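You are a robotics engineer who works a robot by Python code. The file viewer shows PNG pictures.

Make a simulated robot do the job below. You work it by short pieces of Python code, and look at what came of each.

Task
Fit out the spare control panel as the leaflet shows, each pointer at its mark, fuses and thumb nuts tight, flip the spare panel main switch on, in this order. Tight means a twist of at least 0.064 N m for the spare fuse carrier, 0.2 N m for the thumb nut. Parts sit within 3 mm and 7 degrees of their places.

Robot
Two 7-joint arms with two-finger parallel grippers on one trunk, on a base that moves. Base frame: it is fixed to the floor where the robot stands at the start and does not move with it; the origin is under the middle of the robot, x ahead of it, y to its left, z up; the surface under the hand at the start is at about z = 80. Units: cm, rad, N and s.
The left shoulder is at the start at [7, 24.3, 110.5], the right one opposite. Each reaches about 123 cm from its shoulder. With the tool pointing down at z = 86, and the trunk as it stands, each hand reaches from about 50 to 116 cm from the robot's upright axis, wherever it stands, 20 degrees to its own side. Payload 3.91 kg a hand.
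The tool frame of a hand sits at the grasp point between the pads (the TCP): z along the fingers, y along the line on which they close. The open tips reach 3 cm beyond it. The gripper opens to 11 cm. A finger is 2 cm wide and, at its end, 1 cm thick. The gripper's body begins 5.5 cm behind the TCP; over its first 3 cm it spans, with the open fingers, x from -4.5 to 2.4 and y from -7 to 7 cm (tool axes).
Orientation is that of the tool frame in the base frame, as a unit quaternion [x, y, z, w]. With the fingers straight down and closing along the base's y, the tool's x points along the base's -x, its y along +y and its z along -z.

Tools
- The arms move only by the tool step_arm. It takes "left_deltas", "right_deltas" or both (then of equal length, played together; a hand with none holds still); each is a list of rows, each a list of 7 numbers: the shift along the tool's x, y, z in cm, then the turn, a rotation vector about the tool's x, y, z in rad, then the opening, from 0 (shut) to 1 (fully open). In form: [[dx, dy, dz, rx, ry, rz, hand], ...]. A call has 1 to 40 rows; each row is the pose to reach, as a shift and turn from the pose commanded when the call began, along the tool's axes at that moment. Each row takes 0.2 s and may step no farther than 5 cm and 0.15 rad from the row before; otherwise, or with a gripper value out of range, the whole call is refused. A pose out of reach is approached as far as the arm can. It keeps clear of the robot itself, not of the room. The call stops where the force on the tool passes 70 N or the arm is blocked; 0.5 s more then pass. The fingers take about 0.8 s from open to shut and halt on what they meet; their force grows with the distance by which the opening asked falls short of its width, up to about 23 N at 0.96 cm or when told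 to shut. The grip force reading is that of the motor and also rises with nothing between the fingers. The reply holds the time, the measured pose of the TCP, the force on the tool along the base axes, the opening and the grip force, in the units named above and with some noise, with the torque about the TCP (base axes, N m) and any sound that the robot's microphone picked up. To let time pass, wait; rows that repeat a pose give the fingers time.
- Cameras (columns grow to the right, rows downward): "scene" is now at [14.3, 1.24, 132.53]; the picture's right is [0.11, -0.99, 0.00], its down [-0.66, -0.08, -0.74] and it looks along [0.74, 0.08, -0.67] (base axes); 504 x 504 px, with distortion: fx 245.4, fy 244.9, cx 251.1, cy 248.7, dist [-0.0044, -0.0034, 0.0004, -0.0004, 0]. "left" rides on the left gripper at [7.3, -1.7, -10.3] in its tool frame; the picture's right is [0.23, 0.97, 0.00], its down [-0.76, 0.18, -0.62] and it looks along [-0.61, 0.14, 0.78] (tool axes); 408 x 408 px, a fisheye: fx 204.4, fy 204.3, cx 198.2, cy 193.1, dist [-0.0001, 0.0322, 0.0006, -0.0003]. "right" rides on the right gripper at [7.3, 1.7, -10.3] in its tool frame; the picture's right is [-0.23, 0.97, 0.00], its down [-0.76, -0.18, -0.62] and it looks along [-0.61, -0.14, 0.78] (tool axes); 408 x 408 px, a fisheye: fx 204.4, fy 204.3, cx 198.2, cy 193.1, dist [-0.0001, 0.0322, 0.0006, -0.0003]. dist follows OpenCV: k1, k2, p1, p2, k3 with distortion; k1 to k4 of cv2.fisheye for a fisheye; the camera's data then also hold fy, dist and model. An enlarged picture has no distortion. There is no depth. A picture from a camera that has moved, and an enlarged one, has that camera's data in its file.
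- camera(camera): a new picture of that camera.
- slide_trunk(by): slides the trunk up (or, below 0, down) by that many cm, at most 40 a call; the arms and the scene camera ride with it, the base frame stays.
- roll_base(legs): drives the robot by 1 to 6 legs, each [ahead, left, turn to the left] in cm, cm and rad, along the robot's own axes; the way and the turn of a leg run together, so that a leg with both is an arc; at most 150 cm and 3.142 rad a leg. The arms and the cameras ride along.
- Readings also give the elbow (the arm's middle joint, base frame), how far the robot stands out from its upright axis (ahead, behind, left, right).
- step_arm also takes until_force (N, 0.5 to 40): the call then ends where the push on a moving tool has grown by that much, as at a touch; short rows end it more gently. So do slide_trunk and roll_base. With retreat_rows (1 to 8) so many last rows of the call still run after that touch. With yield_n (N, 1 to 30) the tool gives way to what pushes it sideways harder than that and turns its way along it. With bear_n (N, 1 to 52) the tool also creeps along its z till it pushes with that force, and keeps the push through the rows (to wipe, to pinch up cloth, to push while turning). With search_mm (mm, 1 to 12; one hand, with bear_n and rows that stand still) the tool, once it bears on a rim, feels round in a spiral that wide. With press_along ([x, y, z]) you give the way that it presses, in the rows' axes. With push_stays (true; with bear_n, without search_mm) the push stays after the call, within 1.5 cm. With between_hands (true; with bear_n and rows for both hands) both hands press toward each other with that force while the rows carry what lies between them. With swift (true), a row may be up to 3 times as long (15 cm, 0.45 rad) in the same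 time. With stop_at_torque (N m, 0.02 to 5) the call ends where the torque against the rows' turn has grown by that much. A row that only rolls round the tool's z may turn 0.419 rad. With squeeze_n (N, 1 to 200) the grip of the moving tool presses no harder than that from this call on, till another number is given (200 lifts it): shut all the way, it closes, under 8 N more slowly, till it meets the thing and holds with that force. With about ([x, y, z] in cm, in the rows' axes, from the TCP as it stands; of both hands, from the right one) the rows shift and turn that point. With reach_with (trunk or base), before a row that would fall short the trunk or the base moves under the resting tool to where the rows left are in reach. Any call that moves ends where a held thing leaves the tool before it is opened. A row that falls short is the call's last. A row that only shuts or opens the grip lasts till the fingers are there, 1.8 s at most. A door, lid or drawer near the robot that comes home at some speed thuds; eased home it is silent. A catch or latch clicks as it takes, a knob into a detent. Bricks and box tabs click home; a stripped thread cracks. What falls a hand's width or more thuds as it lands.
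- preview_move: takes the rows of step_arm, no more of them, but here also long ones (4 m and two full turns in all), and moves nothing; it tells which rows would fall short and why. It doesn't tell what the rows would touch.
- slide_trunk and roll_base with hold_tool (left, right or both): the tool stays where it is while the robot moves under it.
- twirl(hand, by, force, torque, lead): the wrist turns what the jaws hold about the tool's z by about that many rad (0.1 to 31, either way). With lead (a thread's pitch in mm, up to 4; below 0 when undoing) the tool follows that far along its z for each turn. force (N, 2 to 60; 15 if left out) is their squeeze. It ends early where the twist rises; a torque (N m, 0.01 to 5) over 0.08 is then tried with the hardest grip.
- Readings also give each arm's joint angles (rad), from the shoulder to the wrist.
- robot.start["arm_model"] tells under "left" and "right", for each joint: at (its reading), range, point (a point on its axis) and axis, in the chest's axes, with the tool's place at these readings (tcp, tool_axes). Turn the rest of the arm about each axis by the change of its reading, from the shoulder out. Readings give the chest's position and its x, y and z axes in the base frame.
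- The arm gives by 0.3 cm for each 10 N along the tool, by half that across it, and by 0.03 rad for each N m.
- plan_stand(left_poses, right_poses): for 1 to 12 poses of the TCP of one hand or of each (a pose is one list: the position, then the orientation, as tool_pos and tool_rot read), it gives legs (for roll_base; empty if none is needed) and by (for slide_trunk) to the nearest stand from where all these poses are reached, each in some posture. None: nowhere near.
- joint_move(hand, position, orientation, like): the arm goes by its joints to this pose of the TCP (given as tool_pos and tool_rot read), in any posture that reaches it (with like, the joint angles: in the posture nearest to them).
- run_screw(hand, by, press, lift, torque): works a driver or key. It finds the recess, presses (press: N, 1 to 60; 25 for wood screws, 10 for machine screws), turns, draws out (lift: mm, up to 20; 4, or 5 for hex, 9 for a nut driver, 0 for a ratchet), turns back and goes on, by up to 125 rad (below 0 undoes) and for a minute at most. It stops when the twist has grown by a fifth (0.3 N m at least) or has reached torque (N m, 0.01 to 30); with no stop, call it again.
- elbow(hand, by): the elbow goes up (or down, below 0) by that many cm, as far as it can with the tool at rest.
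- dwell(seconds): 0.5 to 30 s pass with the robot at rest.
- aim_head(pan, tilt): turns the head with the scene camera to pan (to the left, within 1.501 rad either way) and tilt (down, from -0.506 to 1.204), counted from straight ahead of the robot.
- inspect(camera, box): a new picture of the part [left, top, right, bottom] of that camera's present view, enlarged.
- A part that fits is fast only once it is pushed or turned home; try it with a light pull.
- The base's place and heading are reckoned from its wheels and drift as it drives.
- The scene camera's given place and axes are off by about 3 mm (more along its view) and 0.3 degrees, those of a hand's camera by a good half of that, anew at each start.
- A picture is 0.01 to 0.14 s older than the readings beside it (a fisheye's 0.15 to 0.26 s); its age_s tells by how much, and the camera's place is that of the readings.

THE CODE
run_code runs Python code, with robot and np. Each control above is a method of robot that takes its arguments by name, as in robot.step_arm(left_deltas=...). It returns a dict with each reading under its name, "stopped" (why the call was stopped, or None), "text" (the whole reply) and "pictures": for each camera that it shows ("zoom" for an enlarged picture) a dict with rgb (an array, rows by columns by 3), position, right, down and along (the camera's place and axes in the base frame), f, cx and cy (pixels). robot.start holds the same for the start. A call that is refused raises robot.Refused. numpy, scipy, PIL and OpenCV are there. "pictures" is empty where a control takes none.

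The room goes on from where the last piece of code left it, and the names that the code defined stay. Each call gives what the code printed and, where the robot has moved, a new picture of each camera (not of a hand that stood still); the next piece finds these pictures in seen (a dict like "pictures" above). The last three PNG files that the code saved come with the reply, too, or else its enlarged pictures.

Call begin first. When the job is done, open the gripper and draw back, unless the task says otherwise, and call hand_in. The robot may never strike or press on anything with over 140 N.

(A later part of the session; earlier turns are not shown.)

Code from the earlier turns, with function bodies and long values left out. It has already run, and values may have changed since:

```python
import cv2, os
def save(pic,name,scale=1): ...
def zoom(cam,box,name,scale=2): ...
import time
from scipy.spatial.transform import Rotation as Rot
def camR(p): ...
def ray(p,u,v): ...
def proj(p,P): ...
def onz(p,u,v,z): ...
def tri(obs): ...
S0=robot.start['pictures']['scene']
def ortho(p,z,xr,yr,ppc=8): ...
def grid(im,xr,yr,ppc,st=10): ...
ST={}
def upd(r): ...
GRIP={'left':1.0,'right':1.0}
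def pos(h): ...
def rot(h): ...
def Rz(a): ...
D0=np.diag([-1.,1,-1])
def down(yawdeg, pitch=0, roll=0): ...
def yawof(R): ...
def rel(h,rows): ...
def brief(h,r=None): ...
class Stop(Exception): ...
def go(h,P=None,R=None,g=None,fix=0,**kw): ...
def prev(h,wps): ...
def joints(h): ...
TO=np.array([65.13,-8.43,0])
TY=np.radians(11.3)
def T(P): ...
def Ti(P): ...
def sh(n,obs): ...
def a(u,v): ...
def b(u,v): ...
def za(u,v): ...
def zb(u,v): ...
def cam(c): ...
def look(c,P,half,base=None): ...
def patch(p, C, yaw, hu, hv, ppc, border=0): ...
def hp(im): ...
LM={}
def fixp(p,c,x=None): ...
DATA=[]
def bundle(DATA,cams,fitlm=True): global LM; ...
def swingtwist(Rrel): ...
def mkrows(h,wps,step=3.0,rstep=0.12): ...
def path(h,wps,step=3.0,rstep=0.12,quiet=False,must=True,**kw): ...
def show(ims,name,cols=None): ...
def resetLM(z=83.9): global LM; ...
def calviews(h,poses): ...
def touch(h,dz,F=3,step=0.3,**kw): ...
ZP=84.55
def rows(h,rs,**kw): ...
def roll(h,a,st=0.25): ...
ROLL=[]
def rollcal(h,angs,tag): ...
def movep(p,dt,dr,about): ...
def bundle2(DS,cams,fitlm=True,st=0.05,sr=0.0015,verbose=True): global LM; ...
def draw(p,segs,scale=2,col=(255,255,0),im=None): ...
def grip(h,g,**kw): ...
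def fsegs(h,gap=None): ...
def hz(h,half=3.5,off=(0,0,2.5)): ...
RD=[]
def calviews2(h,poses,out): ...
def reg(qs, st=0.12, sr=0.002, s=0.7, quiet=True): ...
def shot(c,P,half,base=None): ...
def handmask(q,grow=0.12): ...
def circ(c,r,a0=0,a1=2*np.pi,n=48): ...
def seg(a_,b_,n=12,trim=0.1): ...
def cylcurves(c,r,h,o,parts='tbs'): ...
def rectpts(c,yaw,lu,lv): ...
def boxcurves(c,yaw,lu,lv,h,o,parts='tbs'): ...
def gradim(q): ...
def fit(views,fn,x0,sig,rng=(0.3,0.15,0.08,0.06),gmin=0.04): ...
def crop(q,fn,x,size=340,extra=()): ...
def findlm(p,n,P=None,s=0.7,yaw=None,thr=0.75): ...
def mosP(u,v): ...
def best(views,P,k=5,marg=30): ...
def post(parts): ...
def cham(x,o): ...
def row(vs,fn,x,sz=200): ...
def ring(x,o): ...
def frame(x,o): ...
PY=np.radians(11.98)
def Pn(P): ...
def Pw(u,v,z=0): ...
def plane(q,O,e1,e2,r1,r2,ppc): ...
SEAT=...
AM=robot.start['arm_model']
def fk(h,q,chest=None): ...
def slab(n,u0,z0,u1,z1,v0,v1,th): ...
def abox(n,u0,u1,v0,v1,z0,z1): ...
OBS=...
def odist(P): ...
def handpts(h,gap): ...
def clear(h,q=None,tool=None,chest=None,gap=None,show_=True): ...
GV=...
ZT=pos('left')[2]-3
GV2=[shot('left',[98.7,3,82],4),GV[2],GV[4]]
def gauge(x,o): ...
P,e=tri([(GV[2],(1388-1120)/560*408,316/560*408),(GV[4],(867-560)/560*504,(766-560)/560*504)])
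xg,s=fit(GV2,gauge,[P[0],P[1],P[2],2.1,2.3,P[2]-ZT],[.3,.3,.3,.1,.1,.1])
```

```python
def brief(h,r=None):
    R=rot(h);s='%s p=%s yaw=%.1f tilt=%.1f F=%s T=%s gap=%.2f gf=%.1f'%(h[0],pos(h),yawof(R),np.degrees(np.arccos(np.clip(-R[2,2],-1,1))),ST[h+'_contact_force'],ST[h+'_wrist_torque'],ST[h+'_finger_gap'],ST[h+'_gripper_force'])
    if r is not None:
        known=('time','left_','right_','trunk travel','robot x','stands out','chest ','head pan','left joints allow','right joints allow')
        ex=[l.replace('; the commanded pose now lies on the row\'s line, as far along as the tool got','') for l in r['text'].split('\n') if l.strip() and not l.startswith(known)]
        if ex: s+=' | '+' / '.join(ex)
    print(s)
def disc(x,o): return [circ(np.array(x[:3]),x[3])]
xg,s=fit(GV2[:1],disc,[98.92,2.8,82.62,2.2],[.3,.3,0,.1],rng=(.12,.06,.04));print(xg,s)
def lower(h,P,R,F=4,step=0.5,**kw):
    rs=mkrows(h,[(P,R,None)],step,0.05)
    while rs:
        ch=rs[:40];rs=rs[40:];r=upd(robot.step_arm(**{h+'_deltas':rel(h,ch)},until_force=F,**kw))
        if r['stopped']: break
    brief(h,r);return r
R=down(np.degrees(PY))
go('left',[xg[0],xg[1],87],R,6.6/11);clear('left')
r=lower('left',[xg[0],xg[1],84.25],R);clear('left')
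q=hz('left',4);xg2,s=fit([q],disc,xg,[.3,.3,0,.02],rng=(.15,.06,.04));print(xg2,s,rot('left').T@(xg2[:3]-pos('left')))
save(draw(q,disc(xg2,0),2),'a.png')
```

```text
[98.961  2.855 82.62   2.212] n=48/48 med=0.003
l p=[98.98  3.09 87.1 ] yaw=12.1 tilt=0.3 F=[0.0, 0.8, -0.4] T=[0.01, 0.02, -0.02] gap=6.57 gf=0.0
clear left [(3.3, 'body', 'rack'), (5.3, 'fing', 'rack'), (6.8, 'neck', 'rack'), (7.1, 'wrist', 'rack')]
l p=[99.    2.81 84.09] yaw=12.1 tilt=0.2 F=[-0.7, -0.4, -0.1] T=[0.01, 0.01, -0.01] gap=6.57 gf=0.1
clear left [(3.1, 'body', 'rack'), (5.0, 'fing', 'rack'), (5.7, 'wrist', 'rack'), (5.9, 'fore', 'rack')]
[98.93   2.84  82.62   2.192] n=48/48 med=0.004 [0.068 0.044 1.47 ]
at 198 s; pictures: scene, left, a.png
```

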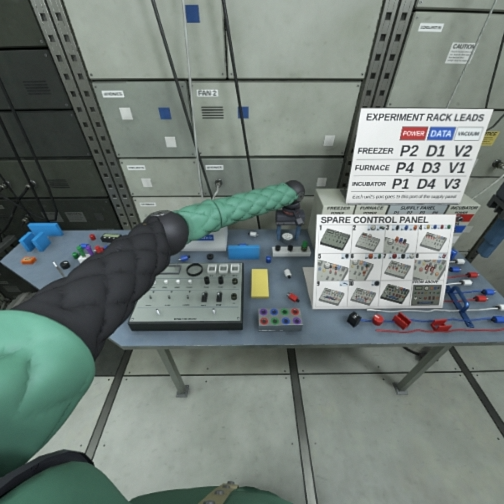

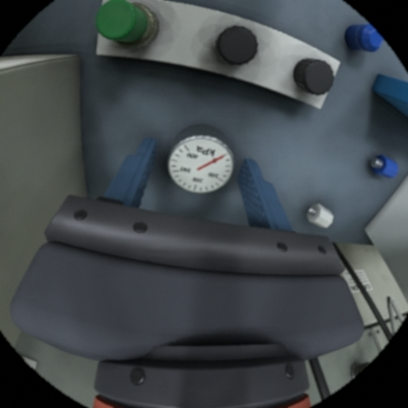

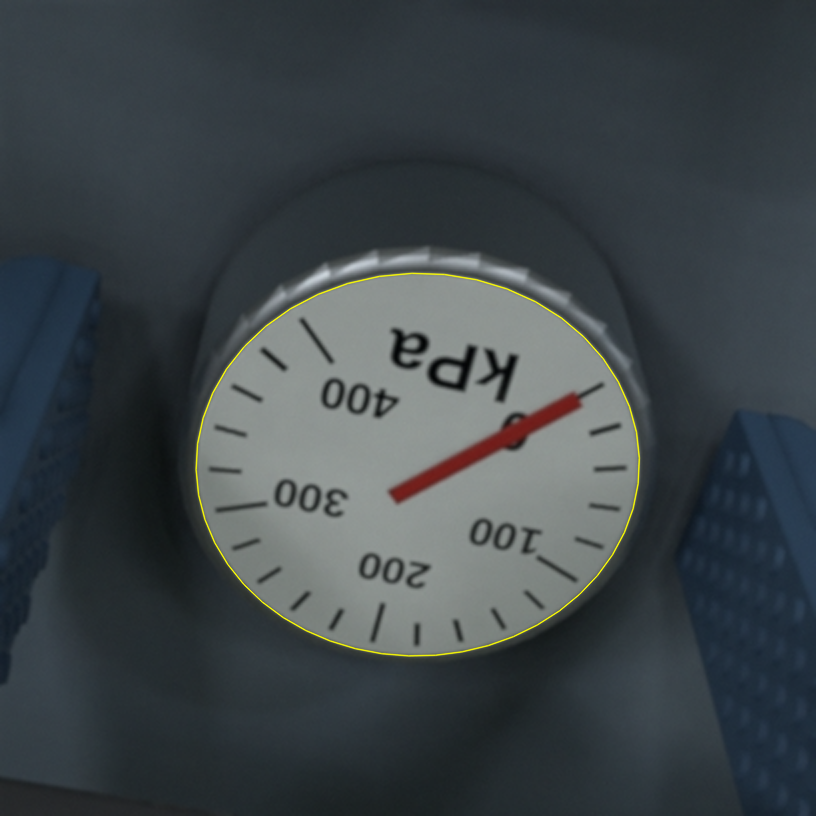

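```python
CT={}
for h,ds in(('left',[d for d in DATA+ROLL if d[0]=='left']),('right',RD)):
    ps_=[];Rs=[]
    for d in ds:
        q=fixp(d[1],h);U=d[4]@D0;ps_.append(U.T@(q['position']-d[3]));Rs.append(U.T@camR(q))
    CT[h]=(np.mean(ps_,0),Rot.from_matrix(np.array(Rs)).mean().as_matrix());print(h,CT[h][0],np.std(ps_,0))
def inhand(q,h):
    m={k_:v for k_,v in q.items() if k_ not in('G','M','raw')};m['position']=CT[h][0];m['right'],m['down'],m['along']=CT[h][1].T
    m['tool']=(np.zeros(3),D0,q['tool'][2]);return m
def handpose(q,h):
    U=camR(q)@CT[h][1].T;return np.array(q['position'])-U@CT[h][0],U
def hz(h,half=3.5,off=(0,0,2.5),base=None): return shot(h,pos(h)+rot(h)@np.array(off,float),half,base)
def close(h,w,ex=0.85):
    r=rows(h,[[0,0,0,0,0,0,max(0,(w-ex)/11)]]*2);brief(h,r)
go('left',pos('left')+[0,0,0.15],R,quiet=True)
close('left',4.7);zg=pos('left')[2]
q=inhand(hz('left',4),'left');xh,s=fit([q],disc,[0,0,82.62-zg,2.2],[.3,.3,0,.02],rng=(.2,.06,.04));print(xh,s)
go('left',pos('left')+[0,0,9],R,step=1.5)
q=inhand(hz('left',4),'left');xh2,s=fit([q],disc,xh,[.3,.3,0,.02],rng=(.2,.06,.04));print(xh2,s)
show([crop(q,disc,xh2,500),patch(q,xh2[:3],0,2.5,2.5,100)[0]],'a.png')
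```

```text
left [-7.3   -1.8   10.675] [0.087 0.098 0.074]
right [-7.493  1.858 10.382] [0.122 0.081 0.082]
l p=[98.98  2.75 84.35] yaw=11.5 tilt=0.2 F=[0.3, 1.0, 0.1] T=[-0.01, 0.01, 0.0] gap=4.68 gf=19.2
[-0.008 -0.    -1.73   2.213] n=41/48 med=0.004
l p=[98.99  2.8  93.48] yaw=12.0 tilt=0.3 F=[-0.1, -0.1, -0.5] T=[-0.03, 0.01, 0.0] gap=4.68 gf=19.1
[-0.009  0.001 -1.73   2.214] n=41/48 med=0.005
at 201 s; pictures: scene, left, a.png
```

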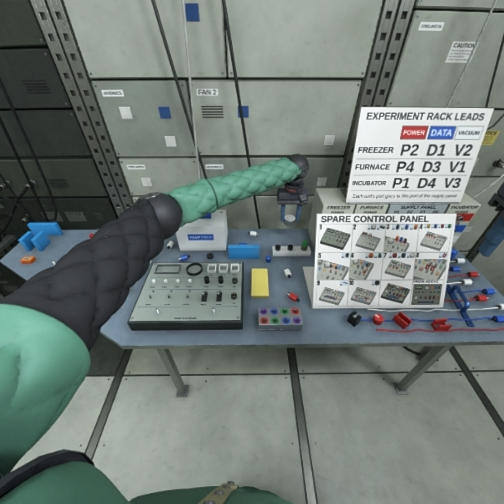

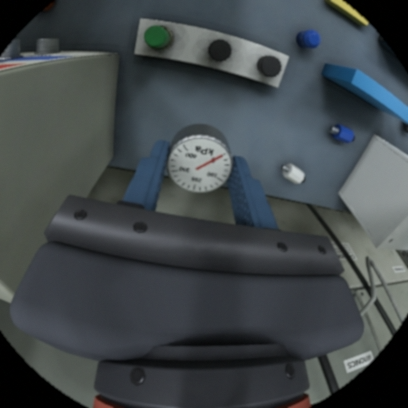

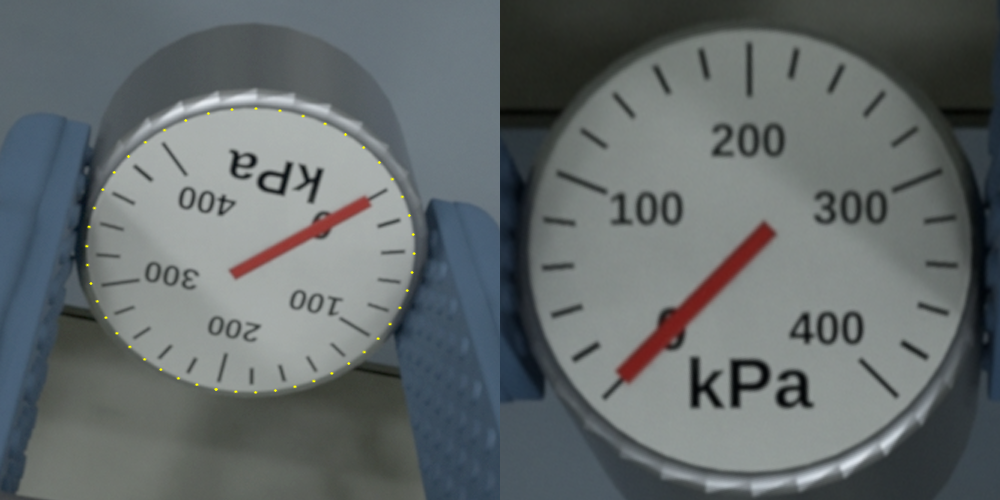

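```python
for d in (DATA[:18:2]+DATA[20::2]):
    p=d[1];U=d[4]@D0;print(U.T@(np.array(p['position'])-d[3]),np.degrees(Rot.from_matrix((U.T@camR(p))@(DATA[0][4]@D0).T.dot(camR(DATA[0][1])).T).as_rotvec()),(np.array(p['position'])-d[3])-U@[-7.3,-1.7,10.3])
S=Pw(*SEAT['ring']);HB=ZT-zg  # bottom of the part below the TCP
path('left',[([95,8,97],R),(S+[0,0,12],R),(S+[0,0,-HB+2.2],R)],step=2.5)
for i in range(3):
    upd(robot.dwell(seconds=0.5));p=cam('left');U=rot('left')@D0;print(pos('left'),p['position'],U.T@(np.array(p['position'])-pos('left')))
```

```text
[-7.251 -1.663 10.247] [-0. -0.  0.] [ 0.041  0.046 -0.053]
[-7.254 -1.774 10.26 ] [-0.067 -0.005 -0.035] [ 0.087  0.003 -0.04 ]
[-7.173 -1.607 10.306] [0.13  0.202 0.056] [-0.114  0.109  0.007]
[-7.054 -1.772 10.306] [0.053 0.18  0.115] [ 0.245 -0.025  0.07 ]
[-7.339 -1.895 10.496] [0.099 0.049 0.113] [ 0.049 -0.13   0.242]
[-7.135 -1.713 10.333] [ 0.017 -0.008  0.021] [ 0.115 -0.12   0.029]
[-7.204 -1.592 10.387] [ 0.036  0.024 -0.12 ] [ 0.116 -0.087  0.087]
[-7.218 -1.645 10.367] [0.095 0.022 0.164] [-0.019 -0.096  0.067]
[-7.264 -1.841 10.349] [0.016 0.165 0.073] [-0.048  0.137  0.049]
[-7.218 -1.909 10.262] [0.041 0.091 0.011] [ 0.12 -0.19 -0.04]
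[-7.303 -1.76  10.275] [0.039 0.064 0.043] [ 0.008 -0.06  -0.025]
[-7.34  -1.823 10.553] [ 0.071 -0.074  0.001] [-0.017 -0.129  0.253]
[-7.079 -1.667 10.38 ] [ 0.059 -0.033  0.037] [0.21  0.074 0.08 ]
[-7.205 -1.633 10.4  ] [ 0.028 -0.112 -0.179] [0.08  0.084 0.1  ]
[-7.264 -1.757 10.31 ] [-0.041  0.052  0.058] [ 0.046 -0.049  0.01 ]
[-7.193 -1.727 10.34 ] [ 0.031 -0.061 -0.047] [ 0.11  -0.006  0.04 ]
[-7.173 -1.68  10.38 ] [ 0.01   0.017 -0.016] [0.12  0.044 0.08 ]
l p=[70.07 32.81 90.96] yaw=12.0 tilt=0.1 F=[0.2, 0.1, 0.1] T=[-0.02, 0.0, 0.0] gap=4.68 gf=19.5
[70.07 32.88 90.88] [ 63.47  29.68 101.28] [-7.12  -1.731 10.405]
[70.06 32.88 90.88] [ 63.46  29.68 101.28] [-7.12  -1.731 10.405]
[70.06 32.88 90.88] [ 63.46  29.68 101.28] [-7.12  -1.731 10.405]
at 208 s; pictures: scene, left
```

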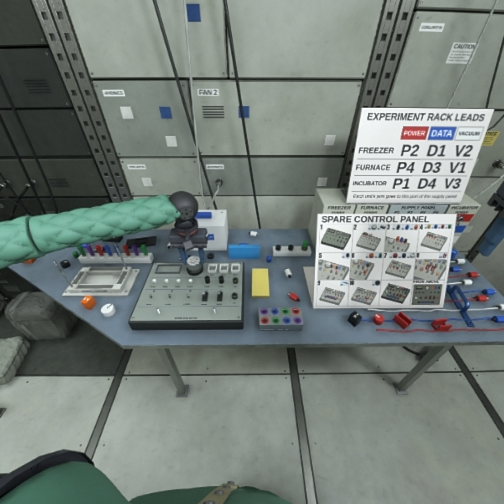

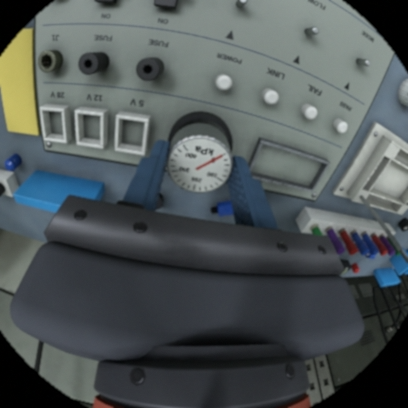

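```python
def locate(h,nmax=2,quiet=False,extra=None):
    # true pose of the hand from the labels: returns TCP and upright frame, in the base frame of LM
    base=fixp(cam(h),h);base['tool']=(pos(h),rot(h),ST[h+'_finger_gap']);M=cv2.dilate(handmask(base),np.ones((9,9),np.uint8))
    c=[]
    for n,P in LM.items():
        uv=proj(base,P)[0];d=np.linalg.norm(P-base['position']);ang=np.linalg.norm(uv-[base['cx'],base['cy']])/base['f']
        if 10<uv[0]<398 and 10<uv[1]<215 and ang<0.98 and M[int(uv[1]),int(uv[0])]==0 and (base['position'][2]-ZP)/d>0.55: c.append((n,uv))
    qs=[];base0=dict(base);base0.pop('tool')
    for k_ in range(nmax):
        if not c: break
        UV=np.array([u for _,u in c]);bs=None
        for u0 in range(0,280,8):
            for v0 in range(0,130,8):
                ins=(UV[:,0]>u0+14)&(UV[:,0]<u0+114)&(UV[:,1]>v0+10)&(UV[:,1]<v0+118);sc=ins.sum()-0.004*np.hypot(u0+64-200,v0+64-150)
                if bs is None or sc>bs[0]: bs=(sc,u0,v0,ins)
        q=fixp(robot.inspect(camera=h,box=[bs[1],bs[2],bs[1]+128,bs[2]+128])['pictures']['zoom'],h);q['tool']=base['tool'];qs.append(q);c=[x for x,i in zip(c,bs[3]) if not i]
    o,Tm,n=reg(qs+(extra or []),st=0.15,sr=0.0025)
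    tp,U=handpose(o[0],h)
    if not quiet: print('locate n=%d'%n,'panel',Pn(tp),'yaw %.2f'%(np.degrees(np.arctan2(U[1,0],U[0,0])-PY)),'lean',np.degrees(Rz(-PY)@U[:,2])[:2],'vs reading',tp-pos(h))
    return tp,U,n,o
def nudge(h,d,dyaw=0,lean=None,n=1,**kw):
    # shift by d (panel axes) from the commanded pose
    R=rot(h);t=R.T@(Rz(PY)@np.array(d,float));w=np.array([0,0,np.radians(dyaw)])
    if lean is not None: w=w+Rz(PY)@np.radians([lean[1],-lean[0],0])
    w=R.T@w;n=max(n,int(np.ceil(np.linalg.norm(t)/2)),int(np.ceil(np.linalg.norm(w)/0.12)))
    return rows(h,[[*(t*i/n),*(w*i/n),GRIP[h]] for i in range(1,n+1)],**kw)
t0=time.time();locate('left');print(time.time()-t0)
for d in([0,0,0],[0.1,0,0],[0.1,0,0],[-0.2,0,0],[0,0.1,0],[0,0.1,0],[0,-0.2,0],[0,0,-0.5],[0,0,0.5]):
    nudge('left',d);print(d,end=' ');locate('left')
save(np.zeros((8,8,3),np.uint8),'a.png')
```

```text
locate n=8 panel [12.103 -0.186  6.337] yaw 0.08 lean [ 0.007 -0.08 ] vs reading [ 0.021 -0.08   0.007]
2.871389150619507
[0, 0, 0] locate n=8 panel [12.103 -0.185  6.338] yaw 0.08 lean [ 0.009 -0.082] vs reading [ 0.021 -0.079  0.008]
[0.1, 0, 0] locate n=8 panel [12.104 -0.186  6.338] yaw 0.08 lean [ 0.007 -0.078] vs reading [ 0.021 -0.079  0.008]
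[0.1, 0, 0] locate n=8 panel [12.097 -0.184  6.343] yaw 0.09 lean [-0.034 -0.075] vs reading [-0.105 -0.089 -0.087]
[-0.2, 0, 0] locate n=7 panel [12.151 -0.163  6.336] yaw 0.09 lean [-0.206 -0.072] vs reading [ 0.163 -0.027  0.016]
[0, 0.1, 0] locate n=8 panel [12.018 -0.175  6.292] yaw 0.07 lean [-0.053 -0.069] vs reading [-0.095 -0.106 -0.078]
[0, 0.1, 0] locate n=8 panel [12.024 -0.046  6.284] yaw 0.08 lean [-0.052 -0.081] vs reading [-0.106 -0.019 -0.066]
[0, -0.2, 0] locate n=7 panel [12.03  -0.029  6.26 ] yaw 0.09 lean [-0.128 -0.105] vs reading [0.007 0.019 0.06 ]
[0, 0, -0.5] locate n=7 panel [12.051 -0.183  6.107] yaw 0.08 lean [-0.06  -0.104] vs reading [-0.041 -0.087  0.327]
[0, 0, 0.5] locate n=8 panel [11.977 -0.159  6.087] yaw 0.09 lean [-0.064 -0.076] vs reading [ 0.032 -0.02  -0.303]
at 212 s; pictures: scene, a.png
```

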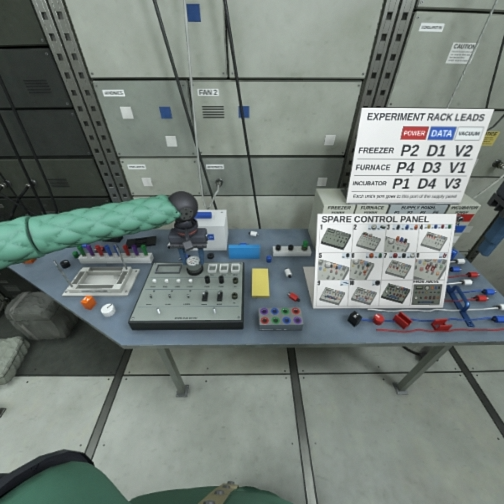

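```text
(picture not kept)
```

```python
def wait(t=0.6): return upd(robot.dwell(seconds=t))
wait();locate('left')
for d in([0.1,0,0],[0.1,0,0],[-0.2,0,0],[0,0.1,0],[0,0.1,0],[0,-0.2,0],[0,0,-0.5],[0,0,0.5],[0,0,-0.5],[0,0,0.5]):
    nudge('left',d);wait();print(d,end=' ');locate('left')
save(np.zeros((8,8,3),np.uint8),'a.png')
```

```text
locate n=8 panel [12.007 -0.125  6.373] yaw 0.09 lean [-0.086 -0.095] vs reading [0.034 0.01  0.003]
[0.1, 0, 0] locate n=9 panel [12.125 -0.13   6.33 ] yaw 0.08 lean [-0.061 -0.094] vs reading [ 0.1  -0.08  0.13]
[0.1, 0, 0] locate n=9 panel [12.234 -0.183  6.312] yaw 0.08 lean [-0.051 -0.085] vs reading [-0.002 -0.039 -0.018]
[-0.2, 0, 0] locate n=8 panel [12.043 -0.189  6.276] yaw 0.07 lean [-0.093 -0.074] vs reading [0.002 0.005 0.036]
[0, 0.1, 0] locate n=9 panel [12.048 -0.143  6.26 ] yaw 0.08 lean [-0.102 -0.103] vs reading [ 0.077 -0.058  0.06 ]
[0, 0.1, 0] locate n=7 panel [12.053 -0.094  6.241] yaw 0.08 lean [-0.143 -0.101] vs reading [ 0.073 -0.06   0.061]
[0, -0.2, 0] locate n=8 panel [12.07  -0.244  6.32 ] yaw 0.09 lean [-0.069 -0.077] vs reading [ 0.081 -0.023  0.01 ]
[0, 0, -0.5] locate n=7 panel [12.091 -0.252  5.847] yaw 0.08 lean [-0.095 -0.103] vs reading [-0.017 -0.036  0.047]
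[0, 0, 0.5] locate n=7 panel [12.097 -0.223  6.324] yaw 0.09 lean [-0.082 -0.084] vs reading [-0.077 -0.106  0.104]
[0, 0, -0.5] locate n=7 panel [12.104 -0.276  5.907] yaw 0.09 lean [-0.104 -0.099] vs reading [-0.01   0.003 -0.013]
[0, 0, 0.5] locate n=7 panel [12.06  -0.193  6.28 ] yaw 0.10 lean [-0.062 -0.055] vs reading [-0.05  -0.095  0.02 ]
at 224 s; pictures: scene, a.png
```

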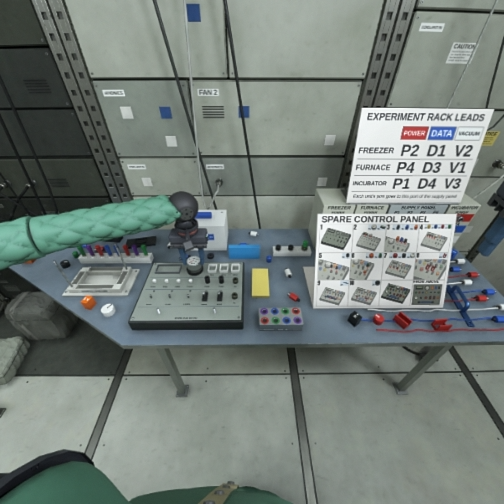

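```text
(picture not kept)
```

```python
def servo(h,tgt,off,yaw=0,tol=0.035,it=4,lean0=(0,0)):
    # bring the held point off (upright hand frame) to tgt (panel frame), hand yaw relative to the panel
    for i in range(it):
        wait();tp,U,n,o=locate(h,quiet=True)
        if n<2: print('few labels',n);raise Stop('labels')
        cur=Pn(tp+U@np.array(off,float));e=np.array(tgt,float)-cur;ey=(yaw-np.degrees(np.arctan2(U[1,0],U[0,0])-PY)+180)%360-180
        ln=np.degrees(Rz(-PY)@U[:,2])[:2]-np.array(lean0)
        print(' servo n=%d err'%n,e,'yaw %.2f'%ey,'lean',ln)
        big=np.abs(ln).max()>0.25
        if (np.abs(e[:2]).max()<tol and abs(e[2])<0.15 and abs(ey)<0.3 and not big) or i==it-1: break
        ey=ey if abs(ey)>0.15 else 0;dl=-ln if big else np.zeros(2)
        w=np.array([0,0,np.radians(ey)])+Rz(PY)@np.radians([-dl[1],dl[0],0]);o_=U@np.array(off,float)
        d=e-Rz(-PY)@(Rot.from_rotvec(w).as_matrix()@o_-o_)
        if abs(d[2])<0.1: d[2]=0
        R=rot(h);t=R.T@(Rz(PY)@d);w=R.T@w;n_=max(1,int(np.ceil(np.linalg.norm(t)/1.0)),int(np.ceil(np.linalg.norm(w)/0.1)))
        rows(h,[[*(t*j/n_),*(w*j/n_),GRIP[h]] for j in range(1,n_+1)])
    return cur,o
def where(h,off):
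    wait();tp,U,n,o=locate(h,quiet=True);cur=Pn(tp+U@np.array(off,float));print(' part at',cur,'n',n,'yaw %.2f'%np.degrees(np.arctan2(U[1,0],U[0,0])-PY),'F',ST[h+'_contact_force']);return cur
def push(h,d,F=3,step=0.1,**kw):
    n=int(np.ceil(abs(d)/step));r=rows(h,[[0,0,d*i/n,0,0,0,GRIP[h]] for i in range(1,n+1)],until_force=F,**kw);brief(h,r);return r
def bear(h,F,n=5,**kw):
    r=rows(h,[[0,0,0,0,0,0,GRIP[h]]]*n,bear_n=F,**kw);brief(h,r);return r
OFF=np.array([xh2[0],xh2[1],HB])
servo('left',[*SEAT['ring'],1.25],OFF)
q=hz('left',4.5,(0,0,4));p2=shot('scene',S+[0,0,2],4.5)
r=push('left',1.6,4);where('left',OFF)
show([cv2.resize(i['rgb'],(600,600),interpolation=cv2.INTER_CUBIC) for i in(q,p2)],'a.png')
```

```text
servo n=7 err [ 0.047  0.089 -0.703] yaw -0.09 lean [-0.059 -0.051]
 servo n=7 err [0.027 0.019 0.01 ] yaw -0.08 lean [-0.059 -0.105]
l p=[69.98 32.91 88.83] yaw=12.0 tilt=0.1 F=[0.7, 0.1, -0.4] T=[0.01, -0.06, 0.01] gap=4.68 gf=18.8 | stopped in row 15 (left hand): the force on the tool changed by as much as was asked
 part at [12.114 -0.078 -0.048] n 7 yaw 0.08 F [2.3, 2.1, -1.0]
at 230 s; pictures: scene, left, a.png
```

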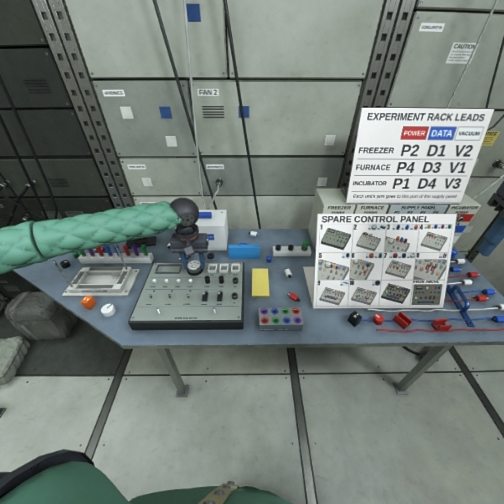

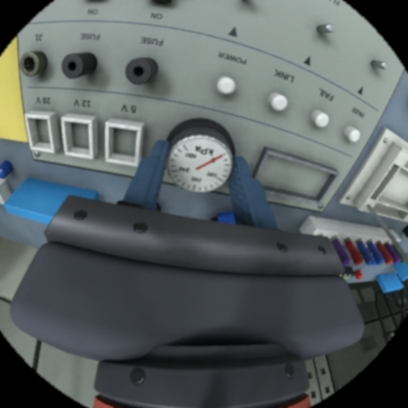

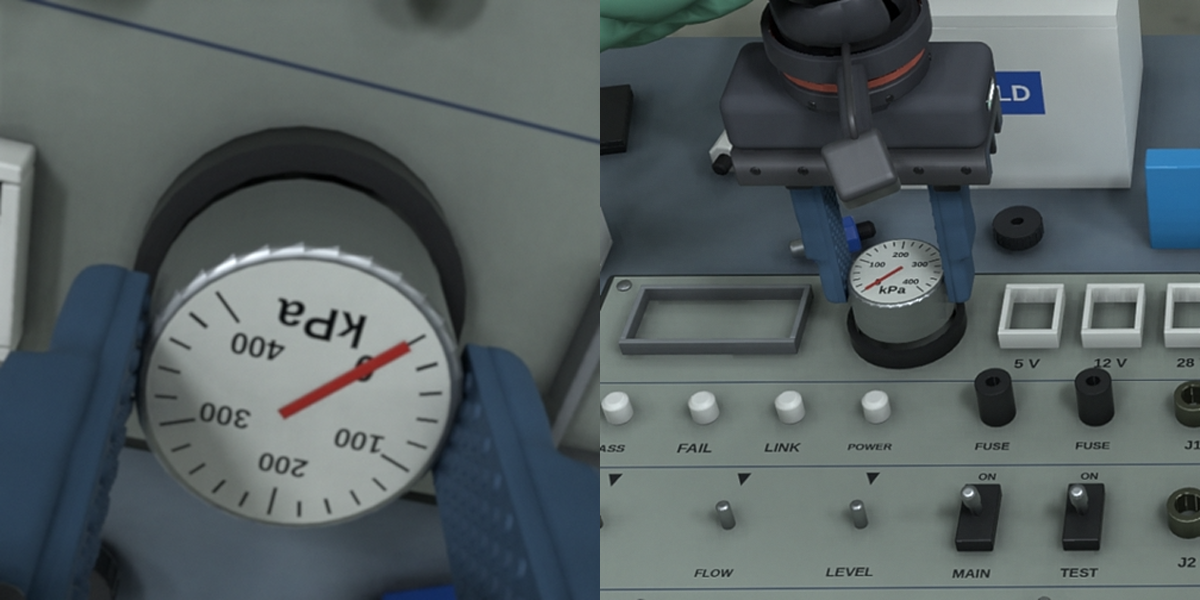

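```python
r=bear('left',14,8);where('left',OFF)
r=push('left',-0.6,2.5,0.05);where('left',OFF)
save(np.zeros((8,8,3),np.uint8),'a.png')
```

```text
l p=[69.98 32.91 88.83] yaw=12.1 tilt=0.3 F=[0.0, 4.5, 14.4] T=[0.05, 0.01, -0.01] gap=4.68 gf=19.2 | heard: snap
 part at [12.124 -0.093 -0.05 ] n 7 yaw 0.08 F [-0.7, 4.2, 12.3]
l p=[70.02 32.92 88.86] yaw=12.1 tilt=0.3 F=[1.5, -1.2, -0.6] T=[0.02, -0.05, 0.0] gap=4.68 gf=19.4 | stopped in row 3 (left hand): the force on the tool changed by as much as was asked
 part at [12.156 -0.091 -0.021] n 7 yaw 0.08 F [-0.2, 2.3, 2.1]
at 234 s; pictures: scene, a.png
```

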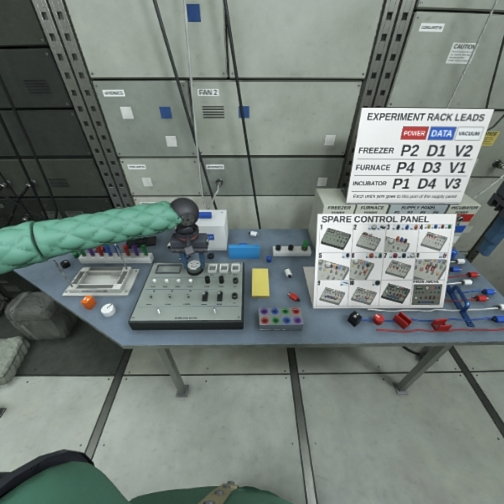

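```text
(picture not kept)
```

```python
r=push('left',-0.4,4,0.04);where('left',OFF)
def release(h,w,up=6):
    rows(h,[[0,0,0,0,0,0,min(1,w/11)]]*2);wait(0.5);r=rows(h,[[0,0,-up*i/6,0,0,0,GRIP[h]] for i in range(1,7)]);brief(h,r)
release('left',5.6,7)
wait();q=shot('left',S+[0,0,2],5)
go('left',pos('left')+[0,0,12],R,0.6,quiet=True)
prev('left',[([86,72,104],R),([88,75,85],R)])
go('left',[80,66,108],R);clear('left');joints('left');wait();save(q,'a.png',1.5);DV=[shot('left',[85,76,81],14)];save(DV[0],'b.png',2.5)
```

```text
l p=[70.02 32.91 88.86] yaw=12.0 tilt=0.1 F=[-1.2, 1.1, 0.0] T=[0.05, -0.02, -0.01] gap=4.68 gf=18.9 | stopped in row 4 (left hand): the force on the tool changed by as much as was asked
 part at [12.155 -0.092 -0.02 ] n 7 yaw 0.08 F [2.8, 2.1, -0.6]
l p=[69.96 32.66 95.91] yaw=12.2 tilt=0.1 F=[-0.2, -0.9, -0.8] T=[0.01, -0.01, -0.01] gap=5.57 gf=0.0
every row is in reach
l p=[ 80.14  65.96 107.95] yaw=12.0 tilt=0.1 F=[0.5, 0.4, 1.2] T=[-0.04, 0.0, 0.01] gap=6.59 gf=0.1
clear left [(14.0, 'wrist', 'wall'), (14.1, 'body', 'wall'), (15.0, 'fore', 'wall'), (15.2, 'neck', 'wall')]
left [1.382, 1.185, -1.23, 1.428, 1.473, -1.716, 0.433] elbow [30.16, 73.31, 120.17] chest [0.77, 0.11, 123.5] base [0.2, 0.34, 0.004]
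at 244 s; pictures: scene, left, a.png, b.png
```

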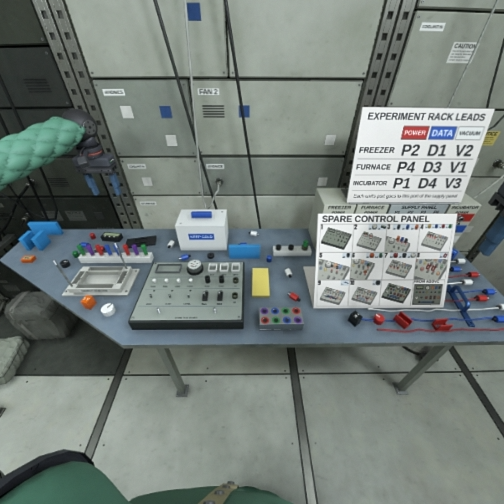

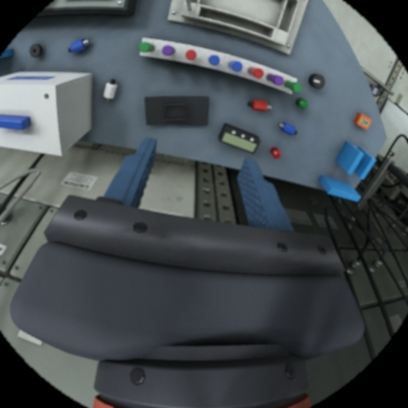

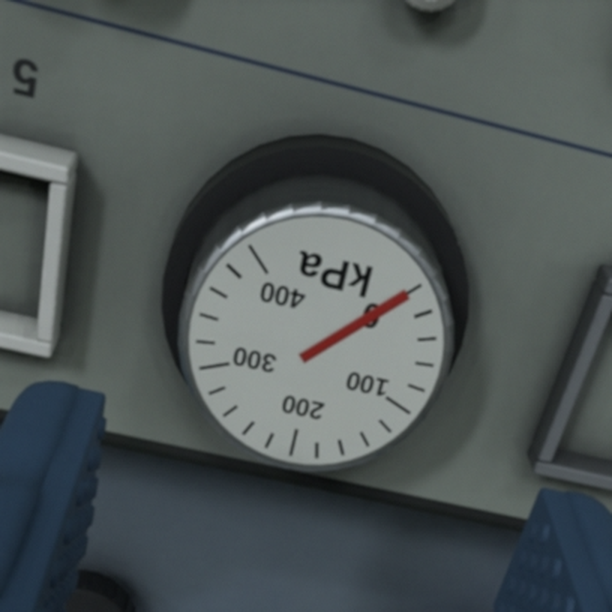

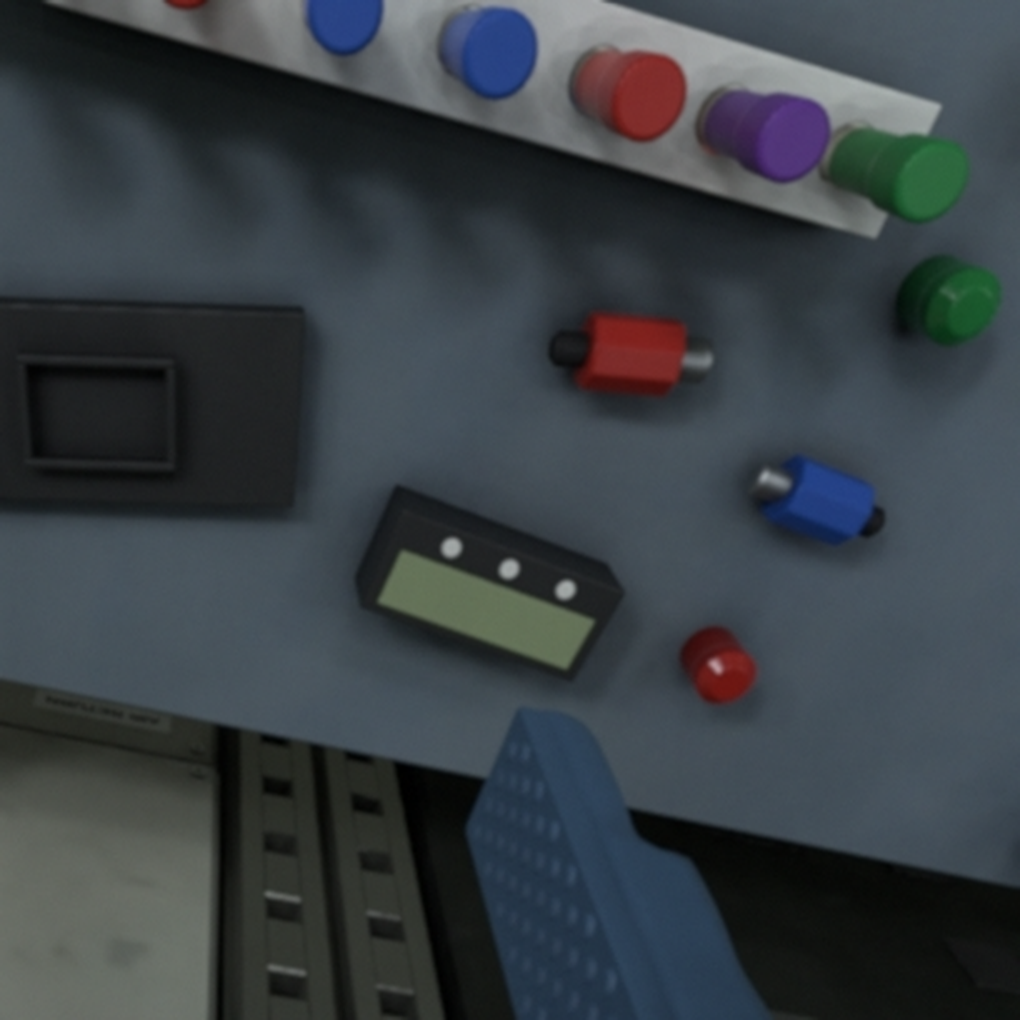

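```python
def px(q,u,v,k): return (q,(u+.5)/k-.5,(v+.5)/k-.5)
K=np.array([onz(*px(DV[0],u,v,2.5),82.2) for u,v in((405,510),(622,594),(572,680),(363,605))]);c=K.mean(0);e=K[1]-K[0];yw=np.arctan2(-e[0],e[1]);print(c,np.degrees(yw),np.linalg.norm(K[1]-K[0]),np.linalg.norm(K[2]-K[1]))
PRED=onz(*px(DV[0],724,672,2.5),82.2);PGRN=onz(*px(DV[0],962,303,2.5),82.2);print('red',PRED,'green',PGRN)
DV=[shot('left',c,7)]
go('left',[c[0],c[1],94],down(np.degrees(yw)),9.1/11);clear('left');joints('left');wait();DV.append(shot('left',c,7))
def box(x,o): return boxcurves(np.array(x[:3]),x[3],x[4],x[5],x[6],o,'tbs')
def tbox(x,o): return boxcurves(np.array([x[0],x[1],ZT+x[5]]),x[2],x[3],x[4],x[5],o,'tbs')
xd,s=fit(DV,tbox,[c[0],c[1],yw,3.3,7.7,2.2],[.4,.4,.05,.15,.15,.3]);print(xd,np.degrees(xd[2]),s)
show([crop(q,tbox,xd,600) for q in DV],'a.png')
```

```text
[84.338 76.904 82.2  ] 4.35159399163956 7.678652297057627 3.218070344183263
red [83.249 85.325 82.2  ] green [71.525 83.985 82.2  ]
l p=[84.02 76.87 94.13] yaw=4.1 tilt=0.2 F=[0.1, -0.3, 0.2] T=[0.0, -0.01, -0.01] gap=9.10 gf=0.1
clear left [(7.4, 'body', 'wall'), (8.0, 'wrist', 'wall'), (8.8, 'neck', 'wall'), (8.9, 'fore', 'wall')]
left [1.258, 1.1, -1.258, 1.075, 1.429, -1.527, 0.03] elbow [33.75, 70.63, 115.88] chest [0.77, 0.26, 123.71] base [0.2, 0.34, 0.004]
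[84.026 76.679  0.091  2.967  7.668  2.799] 5.210092928469888 n=155/180 med=0.015
at 247 s; pictures: scene, left, a.png
```

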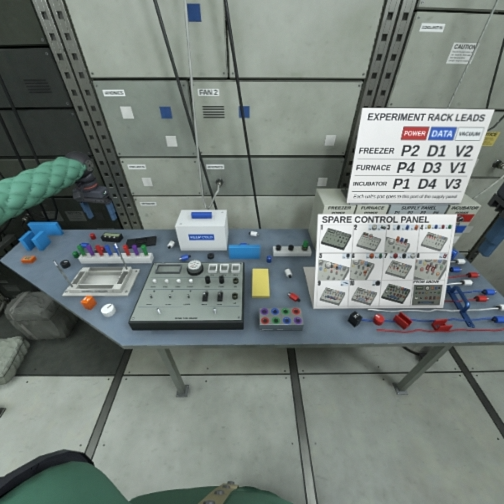

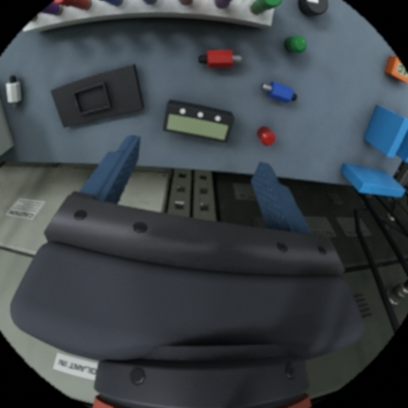

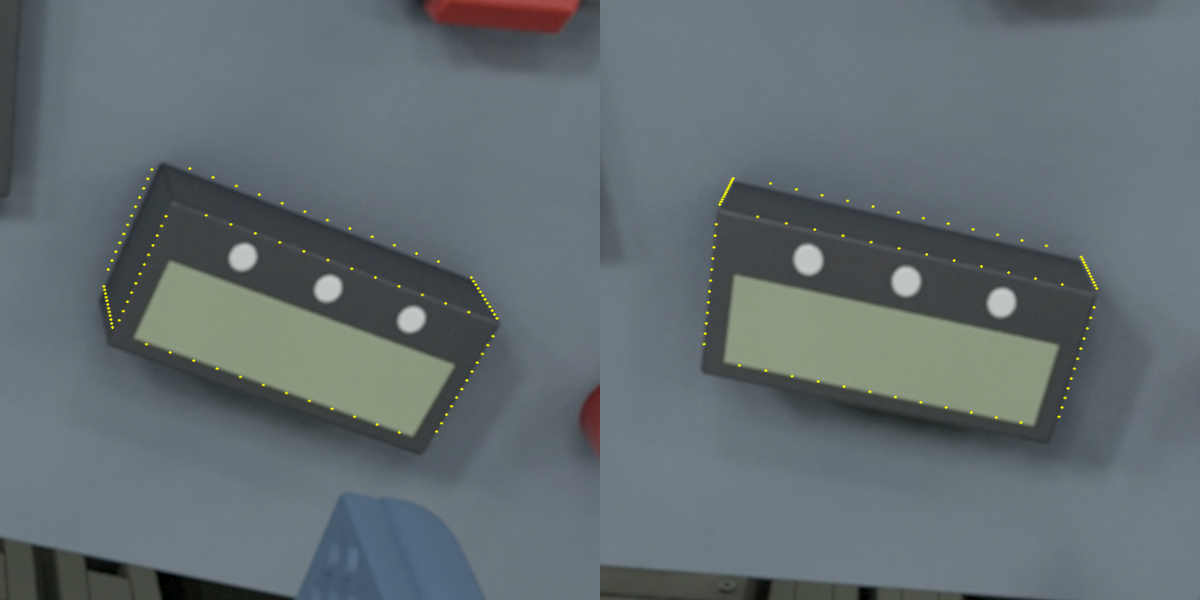

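```python
def dispm(x,o):
    c=np.array(x[:3]);return boxcurves(c,x[3],x[4],x[5],x[6],o,'tbs')+boxcurves(c+Rz(x[3])@[x[7],0,0],x[3],x[8],x[9],0,o,'t')
xd,s=fit(DV[1:],dispm,[84.25,76.72,82.6,xd[2],3.35,7.7,2.6,0.4,1.8,6.7],[.2,.2,0,.02,.1,.1,.2,.2,.2,.2],rng=(.15,.1,.05));print(xd,np.degrees(xd[3]),s)
im1=crop(DV[1],dispm,xd,600)
R=down(np.degrees(xd[3]));go('left',[xd[0],xd[1],87.2],R,9.0/11);wait()
q=hz('left',6,(0,0,4));xd2,s=fit([q],dispm,xd,[.2,.2,0,.02,.1,.1,.2,.2,.2,.2],rng=(.15,.1,.05));print(xd2,np.degrees(xd2[3]),s)
tp,U=handpose(q,'left');print('in hand',U.T@(xd2[:3]-tp),np.degrees(xd2[3]-np.arctan2(U[1,0],U[0,0])))
show([im1,crop(q,dispm,xd2,600)],'a.png')
```

```text
[84.27  76.71  82.6    0.087  3.316  7.723  2.369  0.423  1.836  6.831] 4.963506977737616 n=132/132 med=0.009
l p=[84.27 76.6  87.18] yaw=5.2 tilt=0.1 F=[-0.1, 0.0, 1.7] T=[0.0, 0.0, -0.01] gap=8.99 gf=0.0
[84.237 76.627 82.6    0.09   3.214  7.671  2.57   0.377  1.82   6.761] 5.164340735948287 n=132/132 med=0.009
in hand [-0.041  0.266 -4.533] -0.0019900045442570323
at 249 s; pictures: scene, left, a.png
```

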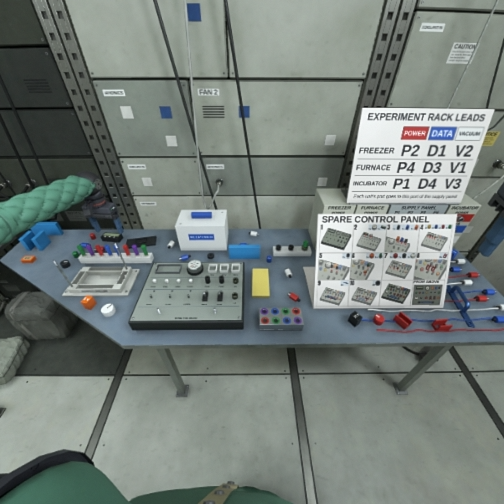

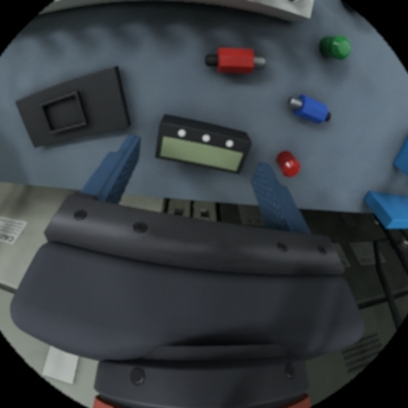

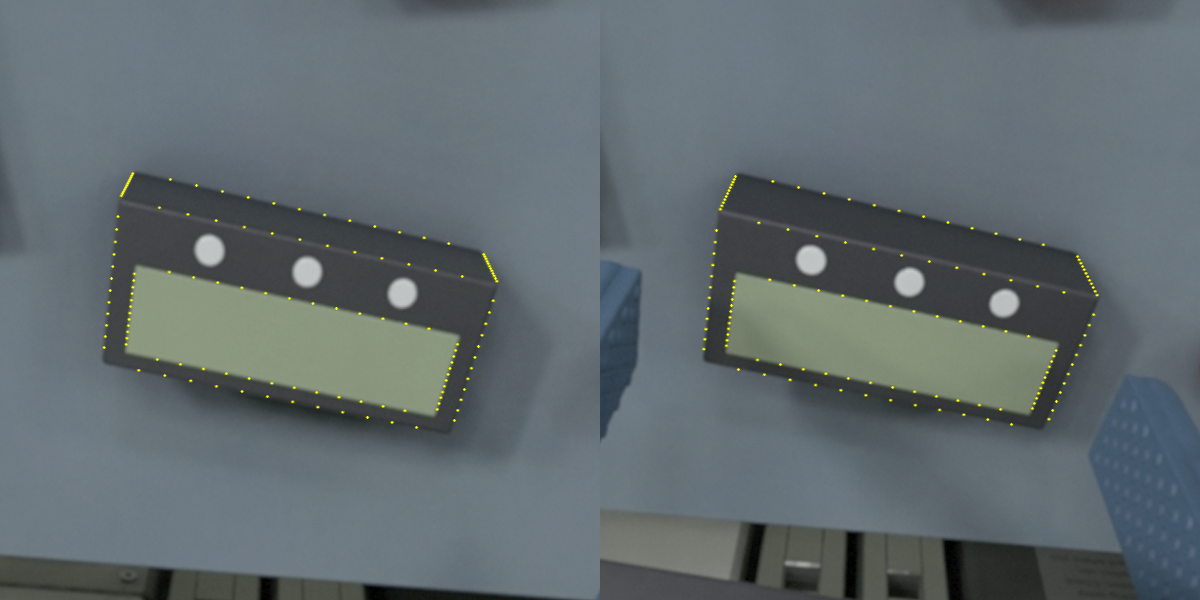

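```python
def hmove(h,d,dyaw=0,step=1.0,**kw):
    # shift in the upright hand frame (x ahead of the camera, y left, z up), turn about the vertical
    t=D0@np.array(d,float);w=np.array([0,0,-np.radians(dyaw)]);n=max(1,int(np.ceil(np.linalg.norm(t)/step)),int(np.ceil(abs(w[2])/0.13)))
    return rows(h,[[*(t*i/n),*(w*i/n),GRIP[h]] for i in range(1,n+1)],**kw)
hmove('left',[0.02,0.27,0]);wait()
r=hmove('left',[0,0,84.2-87.15],step=0.4,until_force=4);brief('left',r);wait();z1=pos('left')[2]
close('left',7.7);wait();z2=pos('left')[2];zg=(z1+z2+84.2)/3;print(z1,z2)
q=inhand(hz('left',5.5,(0,0,2)),'left')
xh,s=fit([q],dispm,[0,0,82.5-zg,0,3.3,7.7,2.5,0.4,1.83,6.8],[.2,.2,.3,.02,.1,.005,.2,.2,.2,.2],rng=(.15,.1,.05));print(xh,np.degrees(xh[3]),s,'bottom',xh[2]-xh[6],ZT-zg)
r=hmove('left',[0,0,10],step=1.5);brief('left',r);wait()
q2=inhand(hz('left',5.5,(0,0,2)),'left');xh2,s=fit([q2],dispm,xh,[.2,.2,.3,.02,.1,.005,.2,.2,.2,.2],rng=(.15,.1,.05));print(xh2,np.degrees(xh2[3]),s)
show([crop(q,dispm,xh,700),crop(q2,dispm,xh2,700)],'a.png')
```

```text
l p=[84.27 76.68 84.2 ] yaw=5.2 tilt=0.1 F=[-0.7, 0.3, 0.8] T=[0.01, 0.02, -0.04] gap=8.99 gf=0.1
l p=[84.33 76.8  84.17] yaw=5.2 tilt=0.1 F=[-0.4, 0.4, 1.9] T=[0.01, 0.03, 0.02] gap=7.73 gf=21.2
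84.24 84.17
[-0.129 -0.02  -1.654 -0.002  3.199  7.7    2.52   0.39   1.819  6.767] -0.10295481410290518 n=101/132 med=0.006 bottom -4.174304619766286 -4.183333333333337
l p=[84.28 76.92 94.2 ] yaw=5.2 tilt=0.3 F=[1.2, 0.1, -0.5] T=[0.0, -0.02, 0.01] gap=7.73 gf=20.1
[-0.131 -0.025 -1.654 -0.002  3.196  7.7    2.507  0.386  1.815  6.765] -0.11340893937000064 n=101/132 med=0.006
at 257 s; pictures: scene, left, a.png
```

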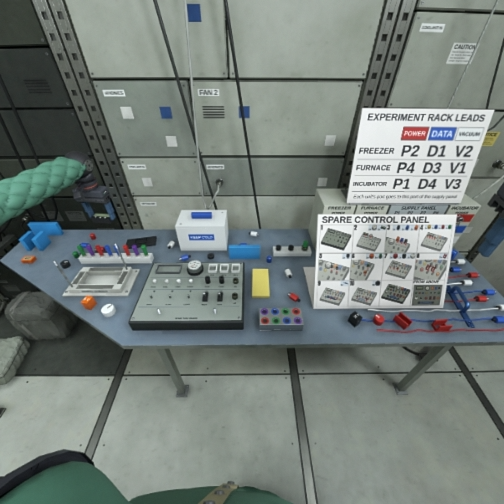

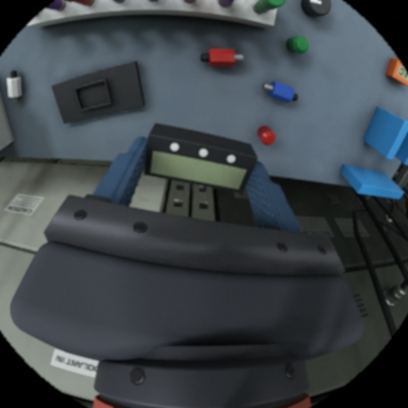

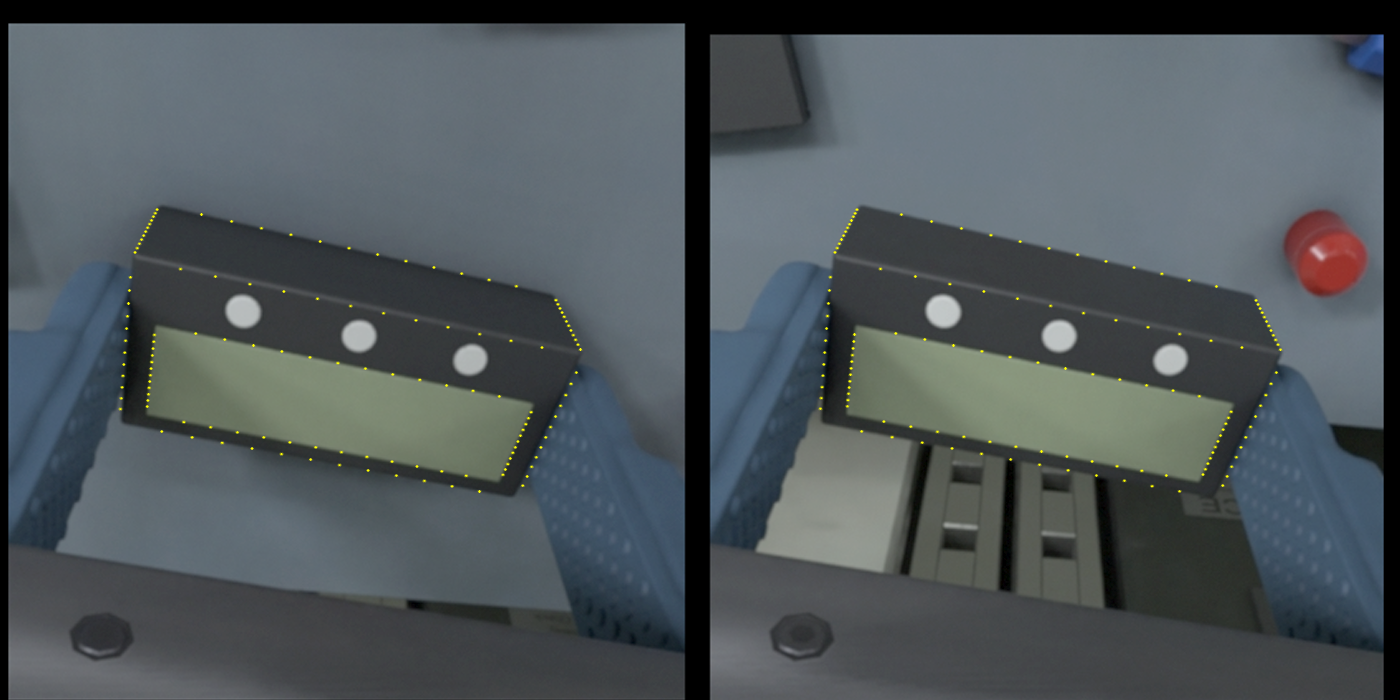

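```python
def carry(h,seat,off,hgt,yaw=0,zs=103,via=()):
    R=down(np.degrees(PY)+yaw);Pp=Pw(*seat,hgt)-(R@D0)@np.array(off,float);p=pos(h)
    wp=[([p[0],p[1],max(zs,p[2])],None)]+[(v,None) for v in via]+[([Pp[0],Pp[1],max(zs,Pp[2]+3)],R),(Pp+[0,0,1.5],R)]
    path(h,wp,step=2.5,quiet=True);wait();go(h,Pp+[0,0,0.3],R,step=0.6);clear(h)
def pics(h,seat,half=4.5,name='a.png',z=2):
    a_=hz(h,half,(0,0,4));b_=shot('scene',Pw(*seat,z),half);show([cv2.resize(i['rgb'],(600,600),interpolation=cv2.INTER_CUBIC) for i in(a_,b_)],name)
OFF=np.array([-0.12,-0.02,-4.16])
carry('left',SEAT['disp'],OFF,1.5)
servo('left',[*SEAT['disp'],1.2],OFF,yaw=0.1)
pics('left',SEAT['disp'],6)
r=push('left',1.55,4);where('left',OFF)
```

```text
l p=[68.53 42.17 90.6 ] yaw=12.4 tilt=0.3 F=[0.3, -0.7, -0.7] T=[-0.02, 0.01, 0.02] gap=7.73 gf=20.4
clear left [(7.1, 'body', 'coldbox'), (9.9, 'neck', 'coldbox'), (10.6, 'fing', 'coldbox'), (13.2, 'wrist', 'coldbox')]
 servo n=6 err [-0.118 -0.026 -0.643] yaw -0.20 lean [0.211 0.321]
 servo n=4 err [ 0.019  0.01  -0.008] yaw -0.20 lean [-0.281 -0.16 ]
 servo n=4 err [ 0.005  0.039 -0.095] yaw 0.29 lean [-0.25  -0.102]
 servo n=4 err [-0.008 -0.001 -0.127] yaw -0.05 lean [0.371 0.041]
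l p=[68.51 42.12 89.72] yaw=12.1 tilt=0.6 F=[-1.2, -0.8, -0.7] T=[-0.08, 0.04, -0.01] gap=7.73 gf=20.4 | stopped in row 5 (left hand): the force on the tool changed by as much as was asked
 part at [12.237  9.189  0.965] n 4 yaw 0.14 F [-0.1, -2.0, 0.2]
at 270 s; pictures: scene, left, a.png
```

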